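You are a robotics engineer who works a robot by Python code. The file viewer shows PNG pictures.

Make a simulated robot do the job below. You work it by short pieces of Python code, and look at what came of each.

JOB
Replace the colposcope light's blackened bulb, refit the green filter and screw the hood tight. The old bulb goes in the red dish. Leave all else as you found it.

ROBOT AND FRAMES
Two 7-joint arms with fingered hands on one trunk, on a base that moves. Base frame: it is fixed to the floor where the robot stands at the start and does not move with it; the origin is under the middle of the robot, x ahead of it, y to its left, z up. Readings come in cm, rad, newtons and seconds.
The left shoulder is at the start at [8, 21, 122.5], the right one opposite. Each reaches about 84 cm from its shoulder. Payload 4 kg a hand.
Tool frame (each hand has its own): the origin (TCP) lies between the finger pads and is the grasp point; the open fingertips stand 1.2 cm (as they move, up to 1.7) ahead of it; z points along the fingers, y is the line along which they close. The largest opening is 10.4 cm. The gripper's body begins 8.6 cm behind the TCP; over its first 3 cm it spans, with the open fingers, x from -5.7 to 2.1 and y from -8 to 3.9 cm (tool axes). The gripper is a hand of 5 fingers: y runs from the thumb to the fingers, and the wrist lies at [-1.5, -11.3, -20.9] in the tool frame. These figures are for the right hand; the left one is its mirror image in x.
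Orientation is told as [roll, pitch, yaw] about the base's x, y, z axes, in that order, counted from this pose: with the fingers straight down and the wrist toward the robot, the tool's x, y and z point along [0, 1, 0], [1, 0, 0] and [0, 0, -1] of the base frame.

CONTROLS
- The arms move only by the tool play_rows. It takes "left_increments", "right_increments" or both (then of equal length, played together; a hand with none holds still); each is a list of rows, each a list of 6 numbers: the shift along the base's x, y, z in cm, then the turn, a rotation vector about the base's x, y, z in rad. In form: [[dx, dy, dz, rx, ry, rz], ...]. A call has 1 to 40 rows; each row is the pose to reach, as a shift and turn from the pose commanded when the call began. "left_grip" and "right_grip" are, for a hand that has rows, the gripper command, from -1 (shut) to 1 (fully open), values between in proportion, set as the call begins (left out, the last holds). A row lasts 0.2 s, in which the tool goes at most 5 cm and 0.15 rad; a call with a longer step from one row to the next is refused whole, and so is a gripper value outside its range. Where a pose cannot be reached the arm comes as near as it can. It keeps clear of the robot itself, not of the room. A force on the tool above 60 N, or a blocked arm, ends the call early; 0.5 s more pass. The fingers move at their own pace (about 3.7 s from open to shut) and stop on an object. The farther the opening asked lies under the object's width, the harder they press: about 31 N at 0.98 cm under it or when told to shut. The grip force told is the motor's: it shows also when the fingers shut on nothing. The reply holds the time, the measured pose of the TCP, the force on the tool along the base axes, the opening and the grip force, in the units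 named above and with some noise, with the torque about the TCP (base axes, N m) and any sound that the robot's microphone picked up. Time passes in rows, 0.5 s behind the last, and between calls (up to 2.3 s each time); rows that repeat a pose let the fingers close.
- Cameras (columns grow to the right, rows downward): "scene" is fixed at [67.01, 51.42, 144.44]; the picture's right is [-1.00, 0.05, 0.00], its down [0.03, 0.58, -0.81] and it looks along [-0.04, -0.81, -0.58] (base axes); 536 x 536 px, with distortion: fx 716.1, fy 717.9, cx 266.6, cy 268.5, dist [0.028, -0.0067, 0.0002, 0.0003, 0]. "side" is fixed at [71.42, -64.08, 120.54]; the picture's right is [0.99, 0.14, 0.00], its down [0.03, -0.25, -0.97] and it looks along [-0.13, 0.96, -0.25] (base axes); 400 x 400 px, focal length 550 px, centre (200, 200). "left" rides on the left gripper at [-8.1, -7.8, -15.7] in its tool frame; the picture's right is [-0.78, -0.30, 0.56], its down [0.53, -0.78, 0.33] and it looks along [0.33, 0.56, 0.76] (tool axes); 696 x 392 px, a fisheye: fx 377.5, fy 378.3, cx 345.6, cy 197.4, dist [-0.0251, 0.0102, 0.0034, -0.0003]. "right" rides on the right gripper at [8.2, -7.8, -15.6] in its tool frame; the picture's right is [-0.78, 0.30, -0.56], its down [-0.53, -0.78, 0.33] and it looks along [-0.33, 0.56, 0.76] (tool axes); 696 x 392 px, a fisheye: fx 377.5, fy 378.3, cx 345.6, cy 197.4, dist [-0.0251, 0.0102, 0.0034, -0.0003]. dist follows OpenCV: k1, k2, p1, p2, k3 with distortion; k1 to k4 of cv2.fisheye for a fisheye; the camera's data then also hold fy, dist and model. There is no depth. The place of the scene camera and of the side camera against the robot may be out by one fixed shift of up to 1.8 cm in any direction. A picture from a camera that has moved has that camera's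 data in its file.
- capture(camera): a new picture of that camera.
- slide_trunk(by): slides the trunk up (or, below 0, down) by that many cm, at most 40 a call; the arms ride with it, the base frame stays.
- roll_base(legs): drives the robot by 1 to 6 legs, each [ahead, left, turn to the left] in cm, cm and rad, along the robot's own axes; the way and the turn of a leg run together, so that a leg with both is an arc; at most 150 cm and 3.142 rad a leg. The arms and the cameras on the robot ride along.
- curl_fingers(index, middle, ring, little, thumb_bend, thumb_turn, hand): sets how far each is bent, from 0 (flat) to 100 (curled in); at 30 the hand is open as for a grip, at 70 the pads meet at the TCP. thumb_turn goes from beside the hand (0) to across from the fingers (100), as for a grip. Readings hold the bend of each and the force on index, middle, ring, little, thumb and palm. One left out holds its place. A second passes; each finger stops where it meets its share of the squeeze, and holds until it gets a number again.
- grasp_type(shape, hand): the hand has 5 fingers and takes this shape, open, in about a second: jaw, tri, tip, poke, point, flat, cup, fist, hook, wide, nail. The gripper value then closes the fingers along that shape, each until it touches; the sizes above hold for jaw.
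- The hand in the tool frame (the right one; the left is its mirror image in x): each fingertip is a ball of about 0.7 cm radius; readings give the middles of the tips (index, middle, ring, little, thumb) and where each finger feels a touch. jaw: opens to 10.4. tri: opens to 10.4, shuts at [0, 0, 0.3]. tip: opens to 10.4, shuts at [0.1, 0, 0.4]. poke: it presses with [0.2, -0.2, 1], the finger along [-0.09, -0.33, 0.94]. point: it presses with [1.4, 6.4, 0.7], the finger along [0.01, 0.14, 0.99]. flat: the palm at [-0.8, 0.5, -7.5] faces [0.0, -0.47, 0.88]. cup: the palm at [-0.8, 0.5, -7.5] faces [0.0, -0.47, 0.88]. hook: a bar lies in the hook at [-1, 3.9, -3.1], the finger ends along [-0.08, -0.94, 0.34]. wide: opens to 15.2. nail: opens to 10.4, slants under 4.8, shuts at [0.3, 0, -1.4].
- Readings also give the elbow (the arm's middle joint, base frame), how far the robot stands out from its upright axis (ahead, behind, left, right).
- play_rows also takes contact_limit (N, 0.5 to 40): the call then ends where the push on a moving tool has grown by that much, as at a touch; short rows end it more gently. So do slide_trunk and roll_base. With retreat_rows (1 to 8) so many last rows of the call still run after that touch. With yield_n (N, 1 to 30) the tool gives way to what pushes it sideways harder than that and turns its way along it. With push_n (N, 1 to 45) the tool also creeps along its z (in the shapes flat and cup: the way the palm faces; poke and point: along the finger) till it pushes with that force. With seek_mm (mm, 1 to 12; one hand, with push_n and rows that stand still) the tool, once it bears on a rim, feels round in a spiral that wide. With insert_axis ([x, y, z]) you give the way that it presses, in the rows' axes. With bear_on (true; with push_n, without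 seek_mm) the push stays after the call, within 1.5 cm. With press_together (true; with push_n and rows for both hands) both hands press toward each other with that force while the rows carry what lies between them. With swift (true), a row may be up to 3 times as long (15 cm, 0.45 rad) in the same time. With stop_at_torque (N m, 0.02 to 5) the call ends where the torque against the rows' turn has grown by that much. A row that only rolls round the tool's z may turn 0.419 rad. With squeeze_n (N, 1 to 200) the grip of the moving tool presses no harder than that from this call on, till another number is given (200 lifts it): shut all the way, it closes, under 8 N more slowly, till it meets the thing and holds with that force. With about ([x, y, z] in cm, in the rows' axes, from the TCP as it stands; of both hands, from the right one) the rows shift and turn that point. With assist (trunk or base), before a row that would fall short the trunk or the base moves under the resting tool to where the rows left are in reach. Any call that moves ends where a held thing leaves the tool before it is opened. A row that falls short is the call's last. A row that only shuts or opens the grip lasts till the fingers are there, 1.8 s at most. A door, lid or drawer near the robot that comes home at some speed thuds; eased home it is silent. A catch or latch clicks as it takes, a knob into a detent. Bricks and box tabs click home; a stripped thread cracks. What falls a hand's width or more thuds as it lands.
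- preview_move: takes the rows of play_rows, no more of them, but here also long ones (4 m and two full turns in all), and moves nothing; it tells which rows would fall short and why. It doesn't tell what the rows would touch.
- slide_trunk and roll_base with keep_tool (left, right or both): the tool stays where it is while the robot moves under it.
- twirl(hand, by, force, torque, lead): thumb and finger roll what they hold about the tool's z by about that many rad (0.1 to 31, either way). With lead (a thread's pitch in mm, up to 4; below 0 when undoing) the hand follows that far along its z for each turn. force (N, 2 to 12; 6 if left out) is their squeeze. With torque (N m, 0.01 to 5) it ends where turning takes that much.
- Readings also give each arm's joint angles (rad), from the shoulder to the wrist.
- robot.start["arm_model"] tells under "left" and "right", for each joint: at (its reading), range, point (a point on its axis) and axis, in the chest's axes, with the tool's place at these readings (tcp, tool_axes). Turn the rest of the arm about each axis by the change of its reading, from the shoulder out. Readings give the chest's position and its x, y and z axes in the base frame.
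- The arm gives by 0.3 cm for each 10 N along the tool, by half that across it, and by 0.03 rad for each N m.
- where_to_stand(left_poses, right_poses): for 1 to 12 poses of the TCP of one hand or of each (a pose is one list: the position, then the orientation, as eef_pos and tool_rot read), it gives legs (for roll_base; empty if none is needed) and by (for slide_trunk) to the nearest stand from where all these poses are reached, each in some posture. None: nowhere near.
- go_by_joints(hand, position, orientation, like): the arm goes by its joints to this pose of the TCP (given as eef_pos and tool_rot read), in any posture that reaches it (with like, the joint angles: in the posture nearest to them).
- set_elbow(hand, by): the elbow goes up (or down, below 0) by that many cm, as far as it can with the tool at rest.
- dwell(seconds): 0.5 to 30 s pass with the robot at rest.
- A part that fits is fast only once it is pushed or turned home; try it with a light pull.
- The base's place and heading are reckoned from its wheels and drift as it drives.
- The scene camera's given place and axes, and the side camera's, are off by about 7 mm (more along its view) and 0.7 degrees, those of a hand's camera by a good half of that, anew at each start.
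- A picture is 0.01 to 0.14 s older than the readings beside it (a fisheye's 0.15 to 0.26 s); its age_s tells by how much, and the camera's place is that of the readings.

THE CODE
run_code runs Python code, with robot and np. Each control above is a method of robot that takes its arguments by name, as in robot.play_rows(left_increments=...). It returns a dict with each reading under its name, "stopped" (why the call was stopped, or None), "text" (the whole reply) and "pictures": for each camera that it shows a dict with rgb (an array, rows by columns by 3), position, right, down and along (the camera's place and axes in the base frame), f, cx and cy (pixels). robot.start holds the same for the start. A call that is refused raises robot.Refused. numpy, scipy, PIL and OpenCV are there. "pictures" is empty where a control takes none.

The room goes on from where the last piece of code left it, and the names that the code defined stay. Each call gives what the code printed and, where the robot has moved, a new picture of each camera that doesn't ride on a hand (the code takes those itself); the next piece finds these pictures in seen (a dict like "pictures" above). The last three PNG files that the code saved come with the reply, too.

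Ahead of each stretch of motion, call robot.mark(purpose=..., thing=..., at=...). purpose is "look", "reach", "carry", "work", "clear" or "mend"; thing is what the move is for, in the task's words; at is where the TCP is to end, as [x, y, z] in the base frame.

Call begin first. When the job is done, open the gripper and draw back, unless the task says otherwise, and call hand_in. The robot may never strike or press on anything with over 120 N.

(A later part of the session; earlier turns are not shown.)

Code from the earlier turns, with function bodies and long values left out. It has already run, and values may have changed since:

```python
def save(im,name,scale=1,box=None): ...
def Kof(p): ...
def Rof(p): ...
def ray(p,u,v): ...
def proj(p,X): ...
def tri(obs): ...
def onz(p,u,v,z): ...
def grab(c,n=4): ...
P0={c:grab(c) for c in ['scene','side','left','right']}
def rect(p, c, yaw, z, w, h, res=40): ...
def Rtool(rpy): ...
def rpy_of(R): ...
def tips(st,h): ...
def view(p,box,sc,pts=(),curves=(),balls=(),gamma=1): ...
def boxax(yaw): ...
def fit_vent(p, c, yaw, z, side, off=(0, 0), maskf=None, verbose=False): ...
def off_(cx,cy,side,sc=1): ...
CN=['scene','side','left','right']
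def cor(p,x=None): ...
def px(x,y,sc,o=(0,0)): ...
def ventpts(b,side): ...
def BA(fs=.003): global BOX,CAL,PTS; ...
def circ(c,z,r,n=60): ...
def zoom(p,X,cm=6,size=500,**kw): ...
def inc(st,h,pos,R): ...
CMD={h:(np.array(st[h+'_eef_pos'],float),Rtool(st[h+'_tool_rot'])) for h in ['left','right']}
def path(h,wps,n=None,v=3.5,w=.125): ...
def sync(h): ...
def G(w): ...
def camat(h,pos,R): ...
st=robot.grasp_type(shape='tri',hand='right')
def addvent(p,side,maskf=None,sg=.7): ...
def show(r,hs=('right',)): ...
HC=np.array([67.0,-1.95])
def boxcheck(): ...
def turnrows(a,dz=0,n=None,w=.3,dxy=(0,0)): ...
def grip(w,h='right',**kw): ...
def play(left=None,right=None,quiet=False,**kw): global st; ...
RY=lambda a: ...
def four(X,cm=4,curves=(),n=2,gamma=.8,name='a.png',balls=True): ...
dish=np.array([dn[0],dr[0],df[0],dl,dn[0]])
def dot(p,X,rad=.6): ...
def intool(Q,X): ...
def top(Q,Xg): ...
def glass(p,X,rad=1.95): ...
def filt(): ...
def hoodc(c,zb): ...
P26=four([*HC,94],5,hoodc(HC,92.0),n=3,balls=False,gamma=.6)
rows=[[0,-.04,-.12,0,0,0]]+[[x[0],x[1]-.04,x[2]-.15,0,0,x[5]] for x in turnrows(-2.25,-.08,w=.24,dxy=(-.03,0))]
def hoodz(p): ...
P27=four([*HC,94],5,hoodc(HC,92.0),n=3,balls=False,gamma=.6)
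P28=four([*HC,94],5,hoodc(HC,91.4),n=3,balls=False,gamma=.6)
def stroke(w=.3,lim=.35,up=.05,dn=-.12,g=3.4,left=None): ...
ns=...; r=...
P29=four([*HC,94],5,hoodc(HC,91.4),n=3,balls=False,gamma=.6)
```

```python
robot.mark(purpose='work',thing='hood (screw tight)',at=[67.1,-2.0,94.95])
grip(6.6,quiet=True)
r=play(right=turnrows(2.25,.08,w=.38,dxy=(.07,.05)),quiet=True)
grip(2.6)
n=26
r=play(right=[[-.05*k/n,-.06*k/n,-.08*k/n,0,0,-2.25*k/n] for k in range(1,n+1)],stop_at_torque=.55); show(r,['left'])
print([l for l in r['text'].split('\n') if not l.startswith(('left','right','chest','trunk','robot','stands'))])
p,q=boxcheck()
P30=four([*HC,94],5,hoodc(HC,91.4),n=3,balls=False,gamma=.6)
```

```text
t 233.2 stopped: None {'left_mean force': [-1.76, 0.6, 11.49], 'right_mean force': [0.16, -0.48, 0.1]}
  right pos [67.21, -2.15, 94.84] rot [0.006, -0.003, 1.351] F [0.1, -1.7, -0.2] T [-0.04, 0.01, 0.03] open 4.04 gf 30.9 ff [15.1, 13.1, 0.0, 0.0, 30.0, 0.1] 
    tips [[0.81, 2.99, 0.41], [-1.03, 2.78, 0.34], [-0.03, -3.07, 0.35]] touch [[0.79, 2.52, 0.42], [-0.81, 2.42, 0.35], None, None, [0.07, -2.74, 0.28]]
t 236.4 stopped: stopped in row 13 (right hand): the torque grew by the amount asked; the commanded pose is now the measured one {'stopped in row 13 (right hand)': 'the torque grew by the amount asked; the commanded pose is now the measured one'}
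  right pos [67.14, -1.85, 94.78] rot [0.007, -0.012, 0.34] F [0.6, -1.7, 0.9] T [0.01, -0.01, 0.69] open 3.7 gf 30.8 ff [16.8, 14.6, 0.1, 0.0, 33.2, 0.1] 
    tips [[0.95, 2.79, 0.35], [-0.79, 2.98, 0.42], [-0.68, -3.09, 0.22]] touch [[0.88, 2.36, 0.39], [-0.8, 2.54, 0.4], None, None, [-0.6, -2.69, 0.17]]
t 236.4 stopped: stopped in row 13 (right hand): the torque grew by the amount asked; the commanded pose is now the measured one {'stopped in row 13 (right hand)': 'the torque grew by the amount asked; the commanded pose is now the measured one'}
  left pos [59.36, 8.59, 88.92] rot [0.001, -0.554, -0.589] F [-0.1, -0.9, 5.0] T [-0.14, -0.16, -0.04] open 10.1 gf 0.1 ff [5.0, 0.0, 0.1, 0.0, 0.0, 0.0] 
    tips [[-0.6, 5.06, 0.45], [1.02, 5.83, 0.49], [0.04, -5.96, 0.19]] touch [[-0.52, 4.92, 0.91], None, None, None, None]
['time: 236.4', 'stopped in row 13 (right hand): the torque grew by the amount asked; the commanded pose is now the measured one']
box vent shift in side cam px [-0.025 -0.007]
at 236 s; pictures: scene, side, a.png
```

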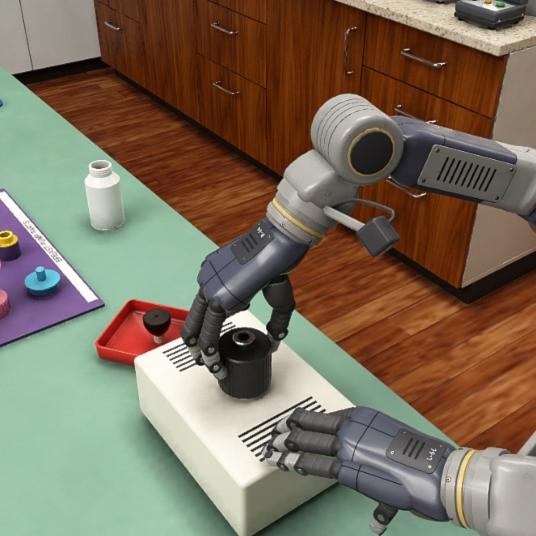

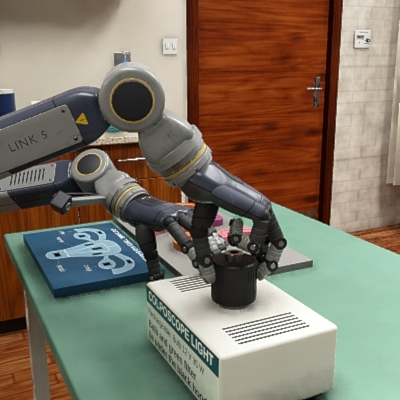

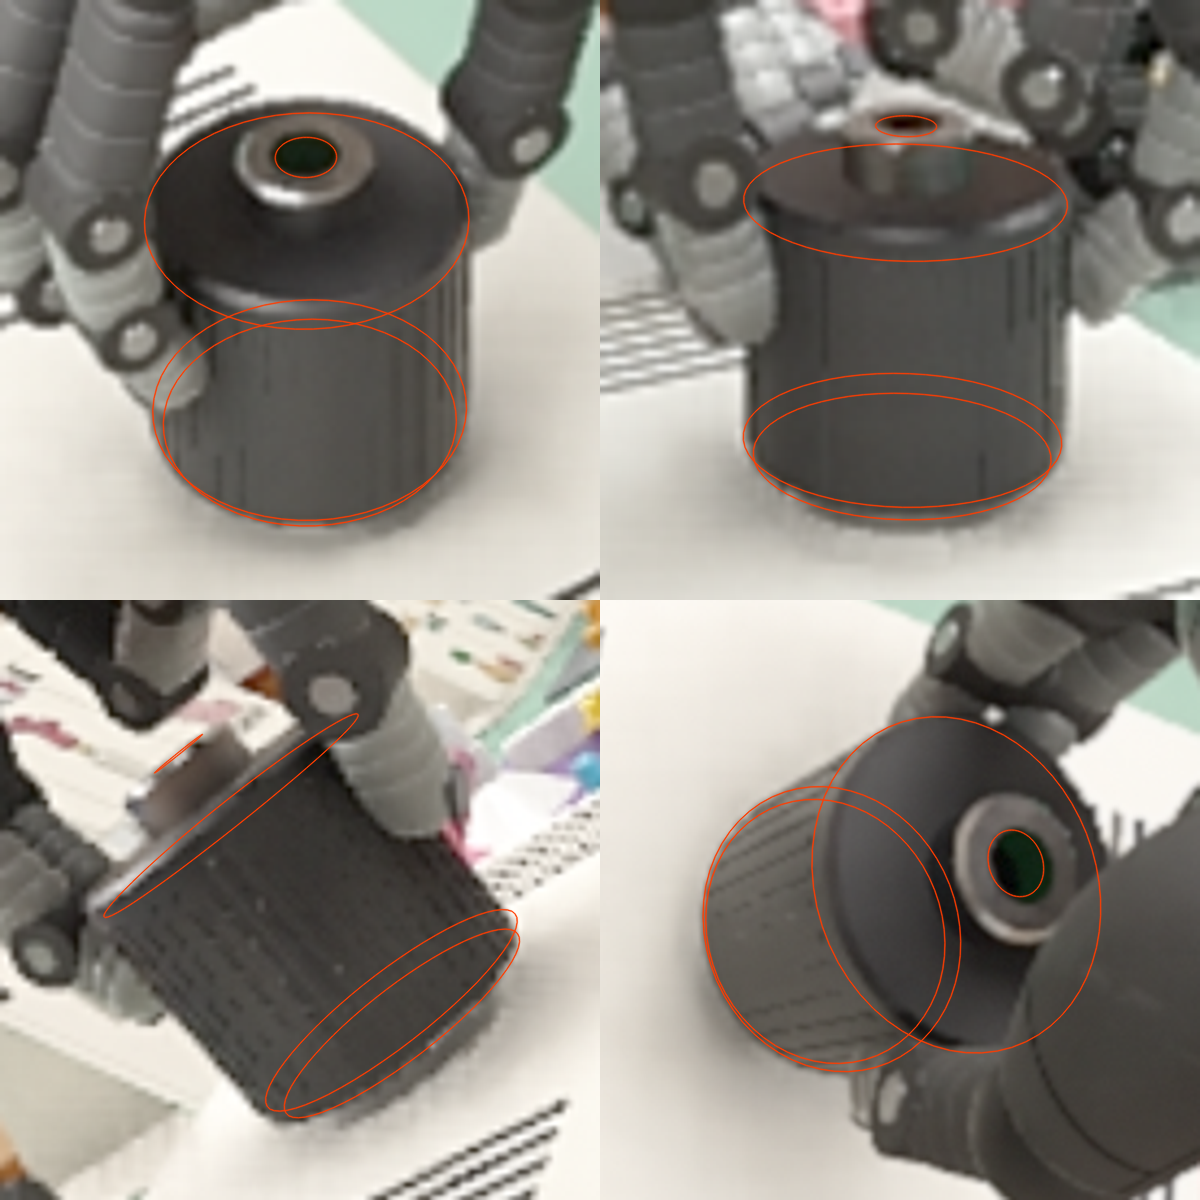

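```python
from scipy.ndimage import map_coordinates
def edge(p,das,z0,z1,r):
    q=cor(p); d=q['position'][:2]-HC; a0=np.arctan2(d[1],d[0]); out=[]
    for da in das:
        zs=np.linspace(z0,z1,200); X=np.c_[np.full(200,HC[0]+r*np.cos(a0+da)),np.full(200,HC[1]+r*np.sin(a0+da)),zs]
        uv=proj(q,X); g=map_coordinates(p['rgb'].mean(2),[uv[:,1],uv[:,0]],order=3); th=(g[:20].mean()+g[-20:].mean())/2
        out.append(zs[np.argmax(g>th)])
    return np.mean(out)
for nm,Q in [('start',P0),('1 stroke',P27),('4 strokes',P28),('8 strokes',P29),('now',P30)]:
    print(nm, round(edge(Q['scene'],np.pi+np.linspace(0,.3,12),96.0,97.4,2.55),3), round(edge(Q['side'],np.r_[np.linspace(-1.25,-1.0,10),np.linspace(1.0,1.25,10)],92.6,90.9,2.55),3))
```

```text
start 96.397 91.481
1 stroke 96.896 92.024
4 strokes 96.702 91.801
8 strokes 96.414 91.502
now 96.378 91.478
at 236 s; pictures: none, as the robot has not moved
```

```python
sync('left')
robot.mark(purpose='clear',thing='hood',at=[57.0,-17.0,107.0])
grip(7.2)
cl,cr=CMD['left'][0],CMD['right'][0]
rl=path('left',[(cl+[-.3,.4,4.5],Rtool([0,-.5,-.58])),([54,18,105],Rtool([0,-.25,-.2]))],n=12)
rr=path('right',[(cr+[0,0,5.5],RY(.33)),([64.5,-5.5,104],RY(.25)),([57,-17,107],RY(.1))],n=12)
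t=robot.preview_move(left_increments=rl,right_increments=rr)['text'];print(t)
if st['right_opening']>6.5 and t.startswith('every'):
    r=play(left=rl,right=rr,right_grip=1)
PF={c:grab(c,3) for c in CN}; boxcheck()
print('hood edge',edge(PF['scene'],np.pi+np.linspace(0,.3,12),96.0,97.4,2.55),edge(PF['side'],np.r_[np.linspace(-1.25,-1.0,10),np.linspace(1.0,1.25,10)],92.6,90.9,2.55))
save(np.hstack([P0['scene']['rgb'],PF['scene']['rgb']]),'a.png',1.5)
save(view(cor(PF['right']),(0,0,696,392),1.8,curves=[dish]),'r.png'); save(view(cor(PF['left']),(0,0,696,392),1.8),'l.png')
```

```text
t 237.9 stopped: None {'left_mean force': [0.09, -0.69, 4.75], 'right_mean force': [0.32, -0.5, 0.09]}
  right pos [67.17, -1.88, 94.78] rot [0.007, -0.009, 0.317] F [-0.3, -0.6, -1.4] T [-0.01, -0.04, 0.01] open 7.22 gf 0.0 ff [0.0, 0.0, 0.0, 0.1, 0.1, 0.0] 
    tips [[0.94, 4.26, 0.4], [-0.82, 4.48, 0.37], [-0.11, -4.4, 0.28]] touch None
every row is in reach
left fingertips at the last pose, as now bent (base frame): [[58.7, 16.5, 105.5], [59.7, 18.1, 105.7], [60.0, 19.7, 106.1], [59.6, 21.4, 107.9], [48.1, 19.3, 103.1]]
right fingertips at the last pose, as now bent (base frame): [[61.1, -15.9, 106.7], [61.4, -17.5, 106.7], [56.4, -19.6, 112.7], [56.3, -20.8, 113.5], [52.5, -17.5, 106.8]]
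t 240.9 stopped: None {}
  left pos [53.73, 17.98, 104.9] rot [-0.002, -0.235, -0.204] F [-0.1, 0.4, 1.1] T [-0.01, 0.02, 0.01] open 10.27 gf 0.1 ff [0.0, 0.0, 0.0, 0.0, 0.0, 0.0] 
    tips [[-0.66, 5.36, 0.41], [1.08, 5.88, 0.4], [0.04, -5.96, 0.19]] touch None
  right pos [56.89, -17.15, 107.32] rot [0.002, 0.001, 0.079] F [-0.7, 0.3, 0.2] T [0.02, -0.01, -0.01] open 10.41 gf 0.1 ff [0.0, 0.0, 0.0, 0.0, 0.0, 0.0] 
    tips [[0.9, 5.97, 0.27], [-0.81, 5.93, 0.35], [0.0, -5.9, 0.24]] touch None
box vent shift in side cam px [-0. -0.]
hood edge 96.39514237855946 91.48133165829147
at 241 s; pictures: scene, side, a.png, r.png, l.png
```

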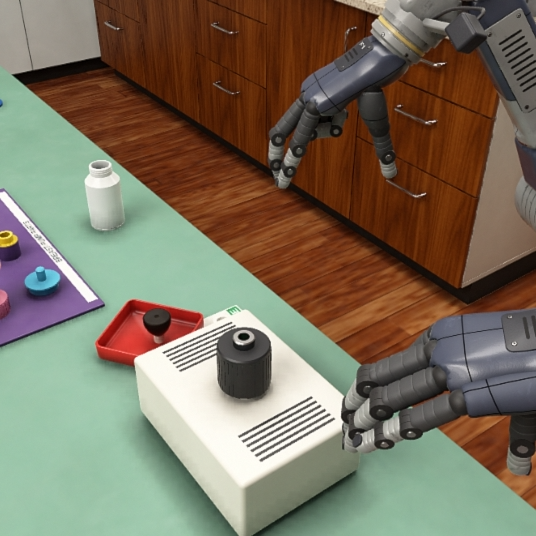

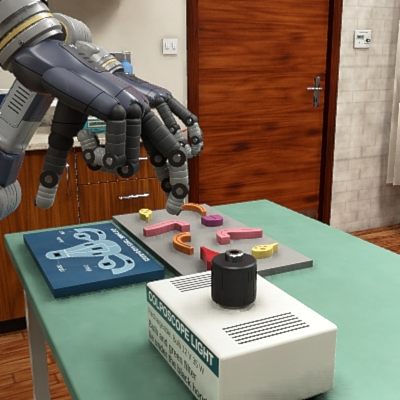

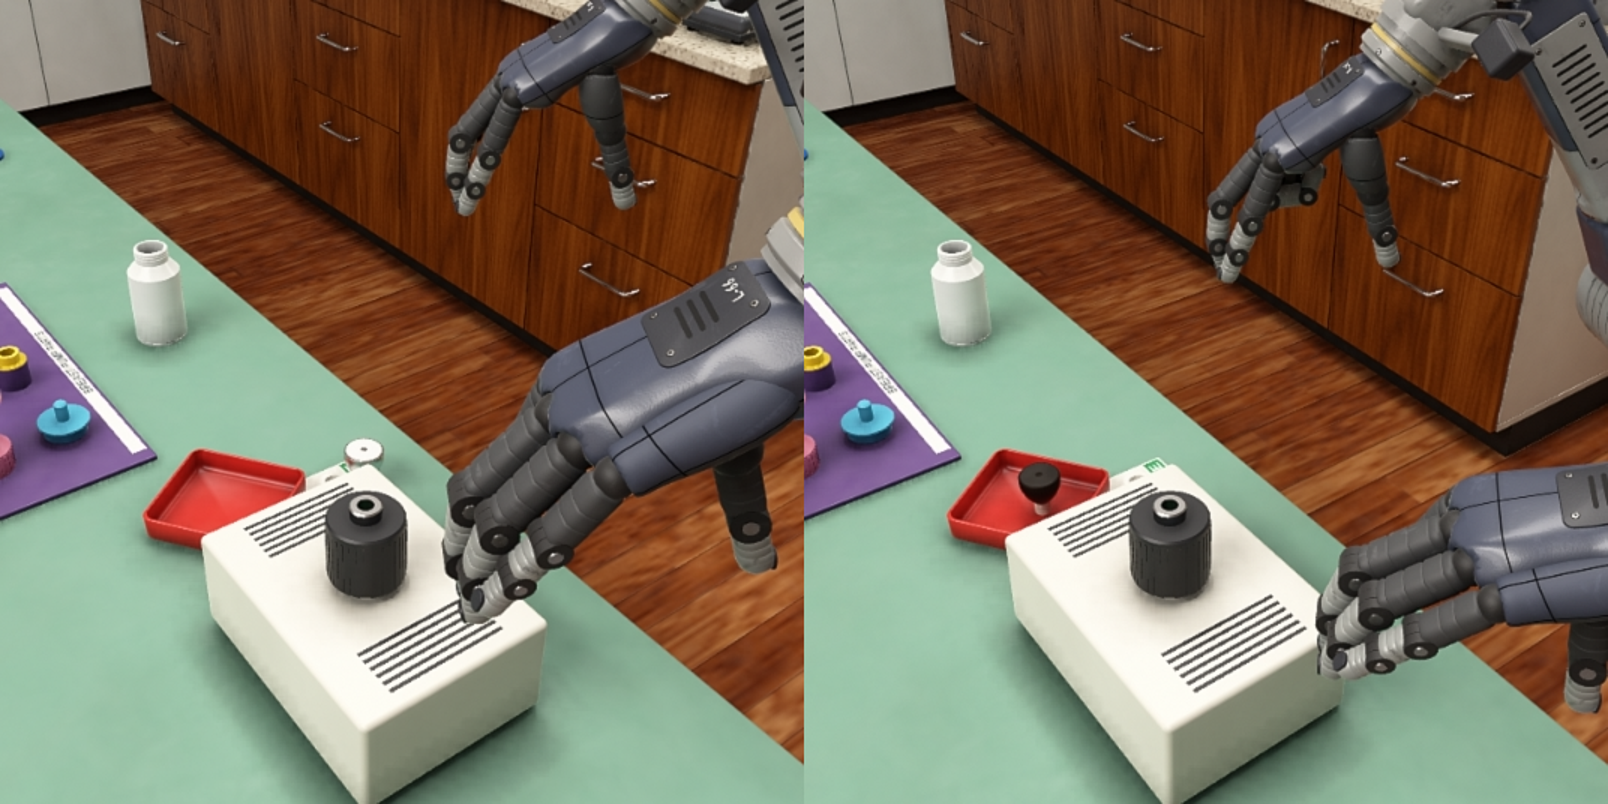

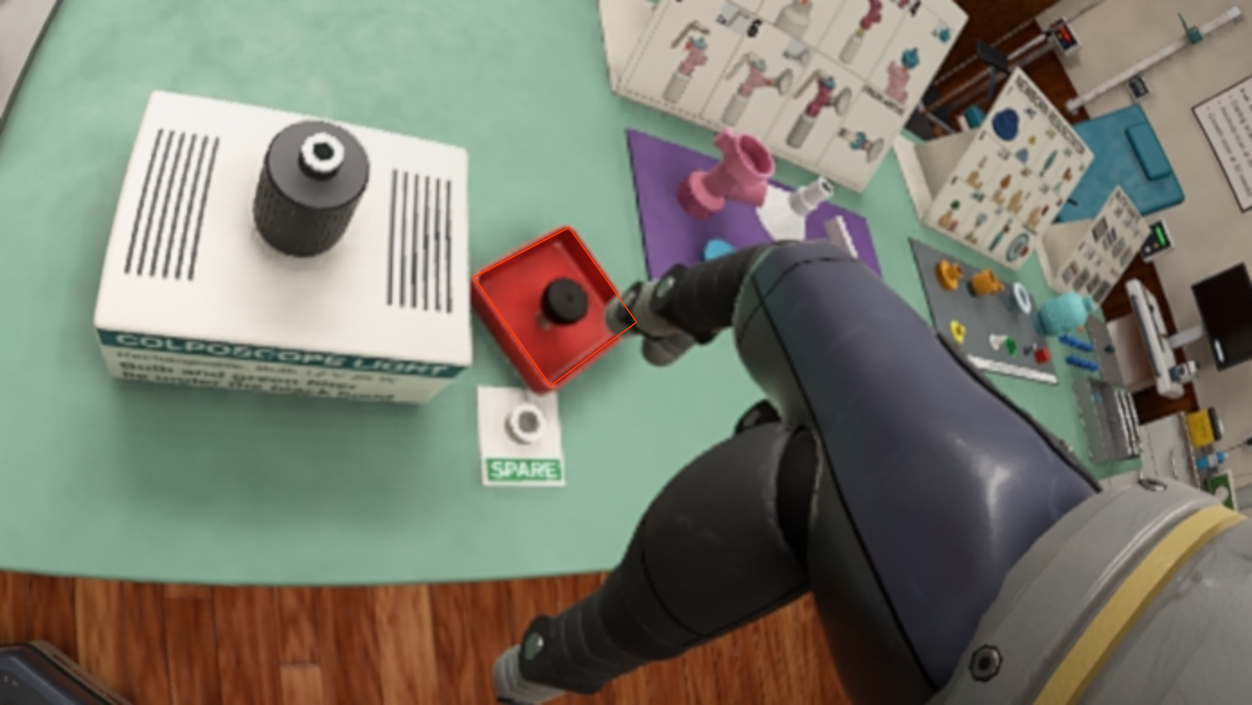

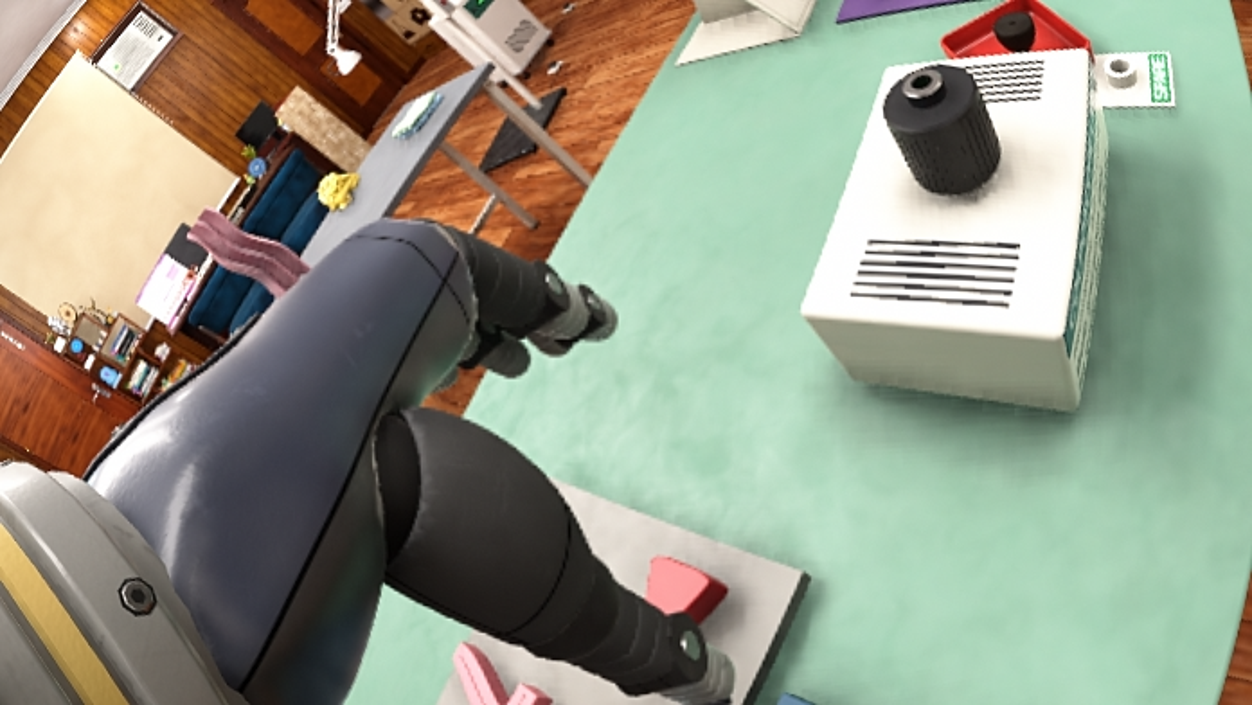

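Request:
hand_in()

```text
Handed in.
```

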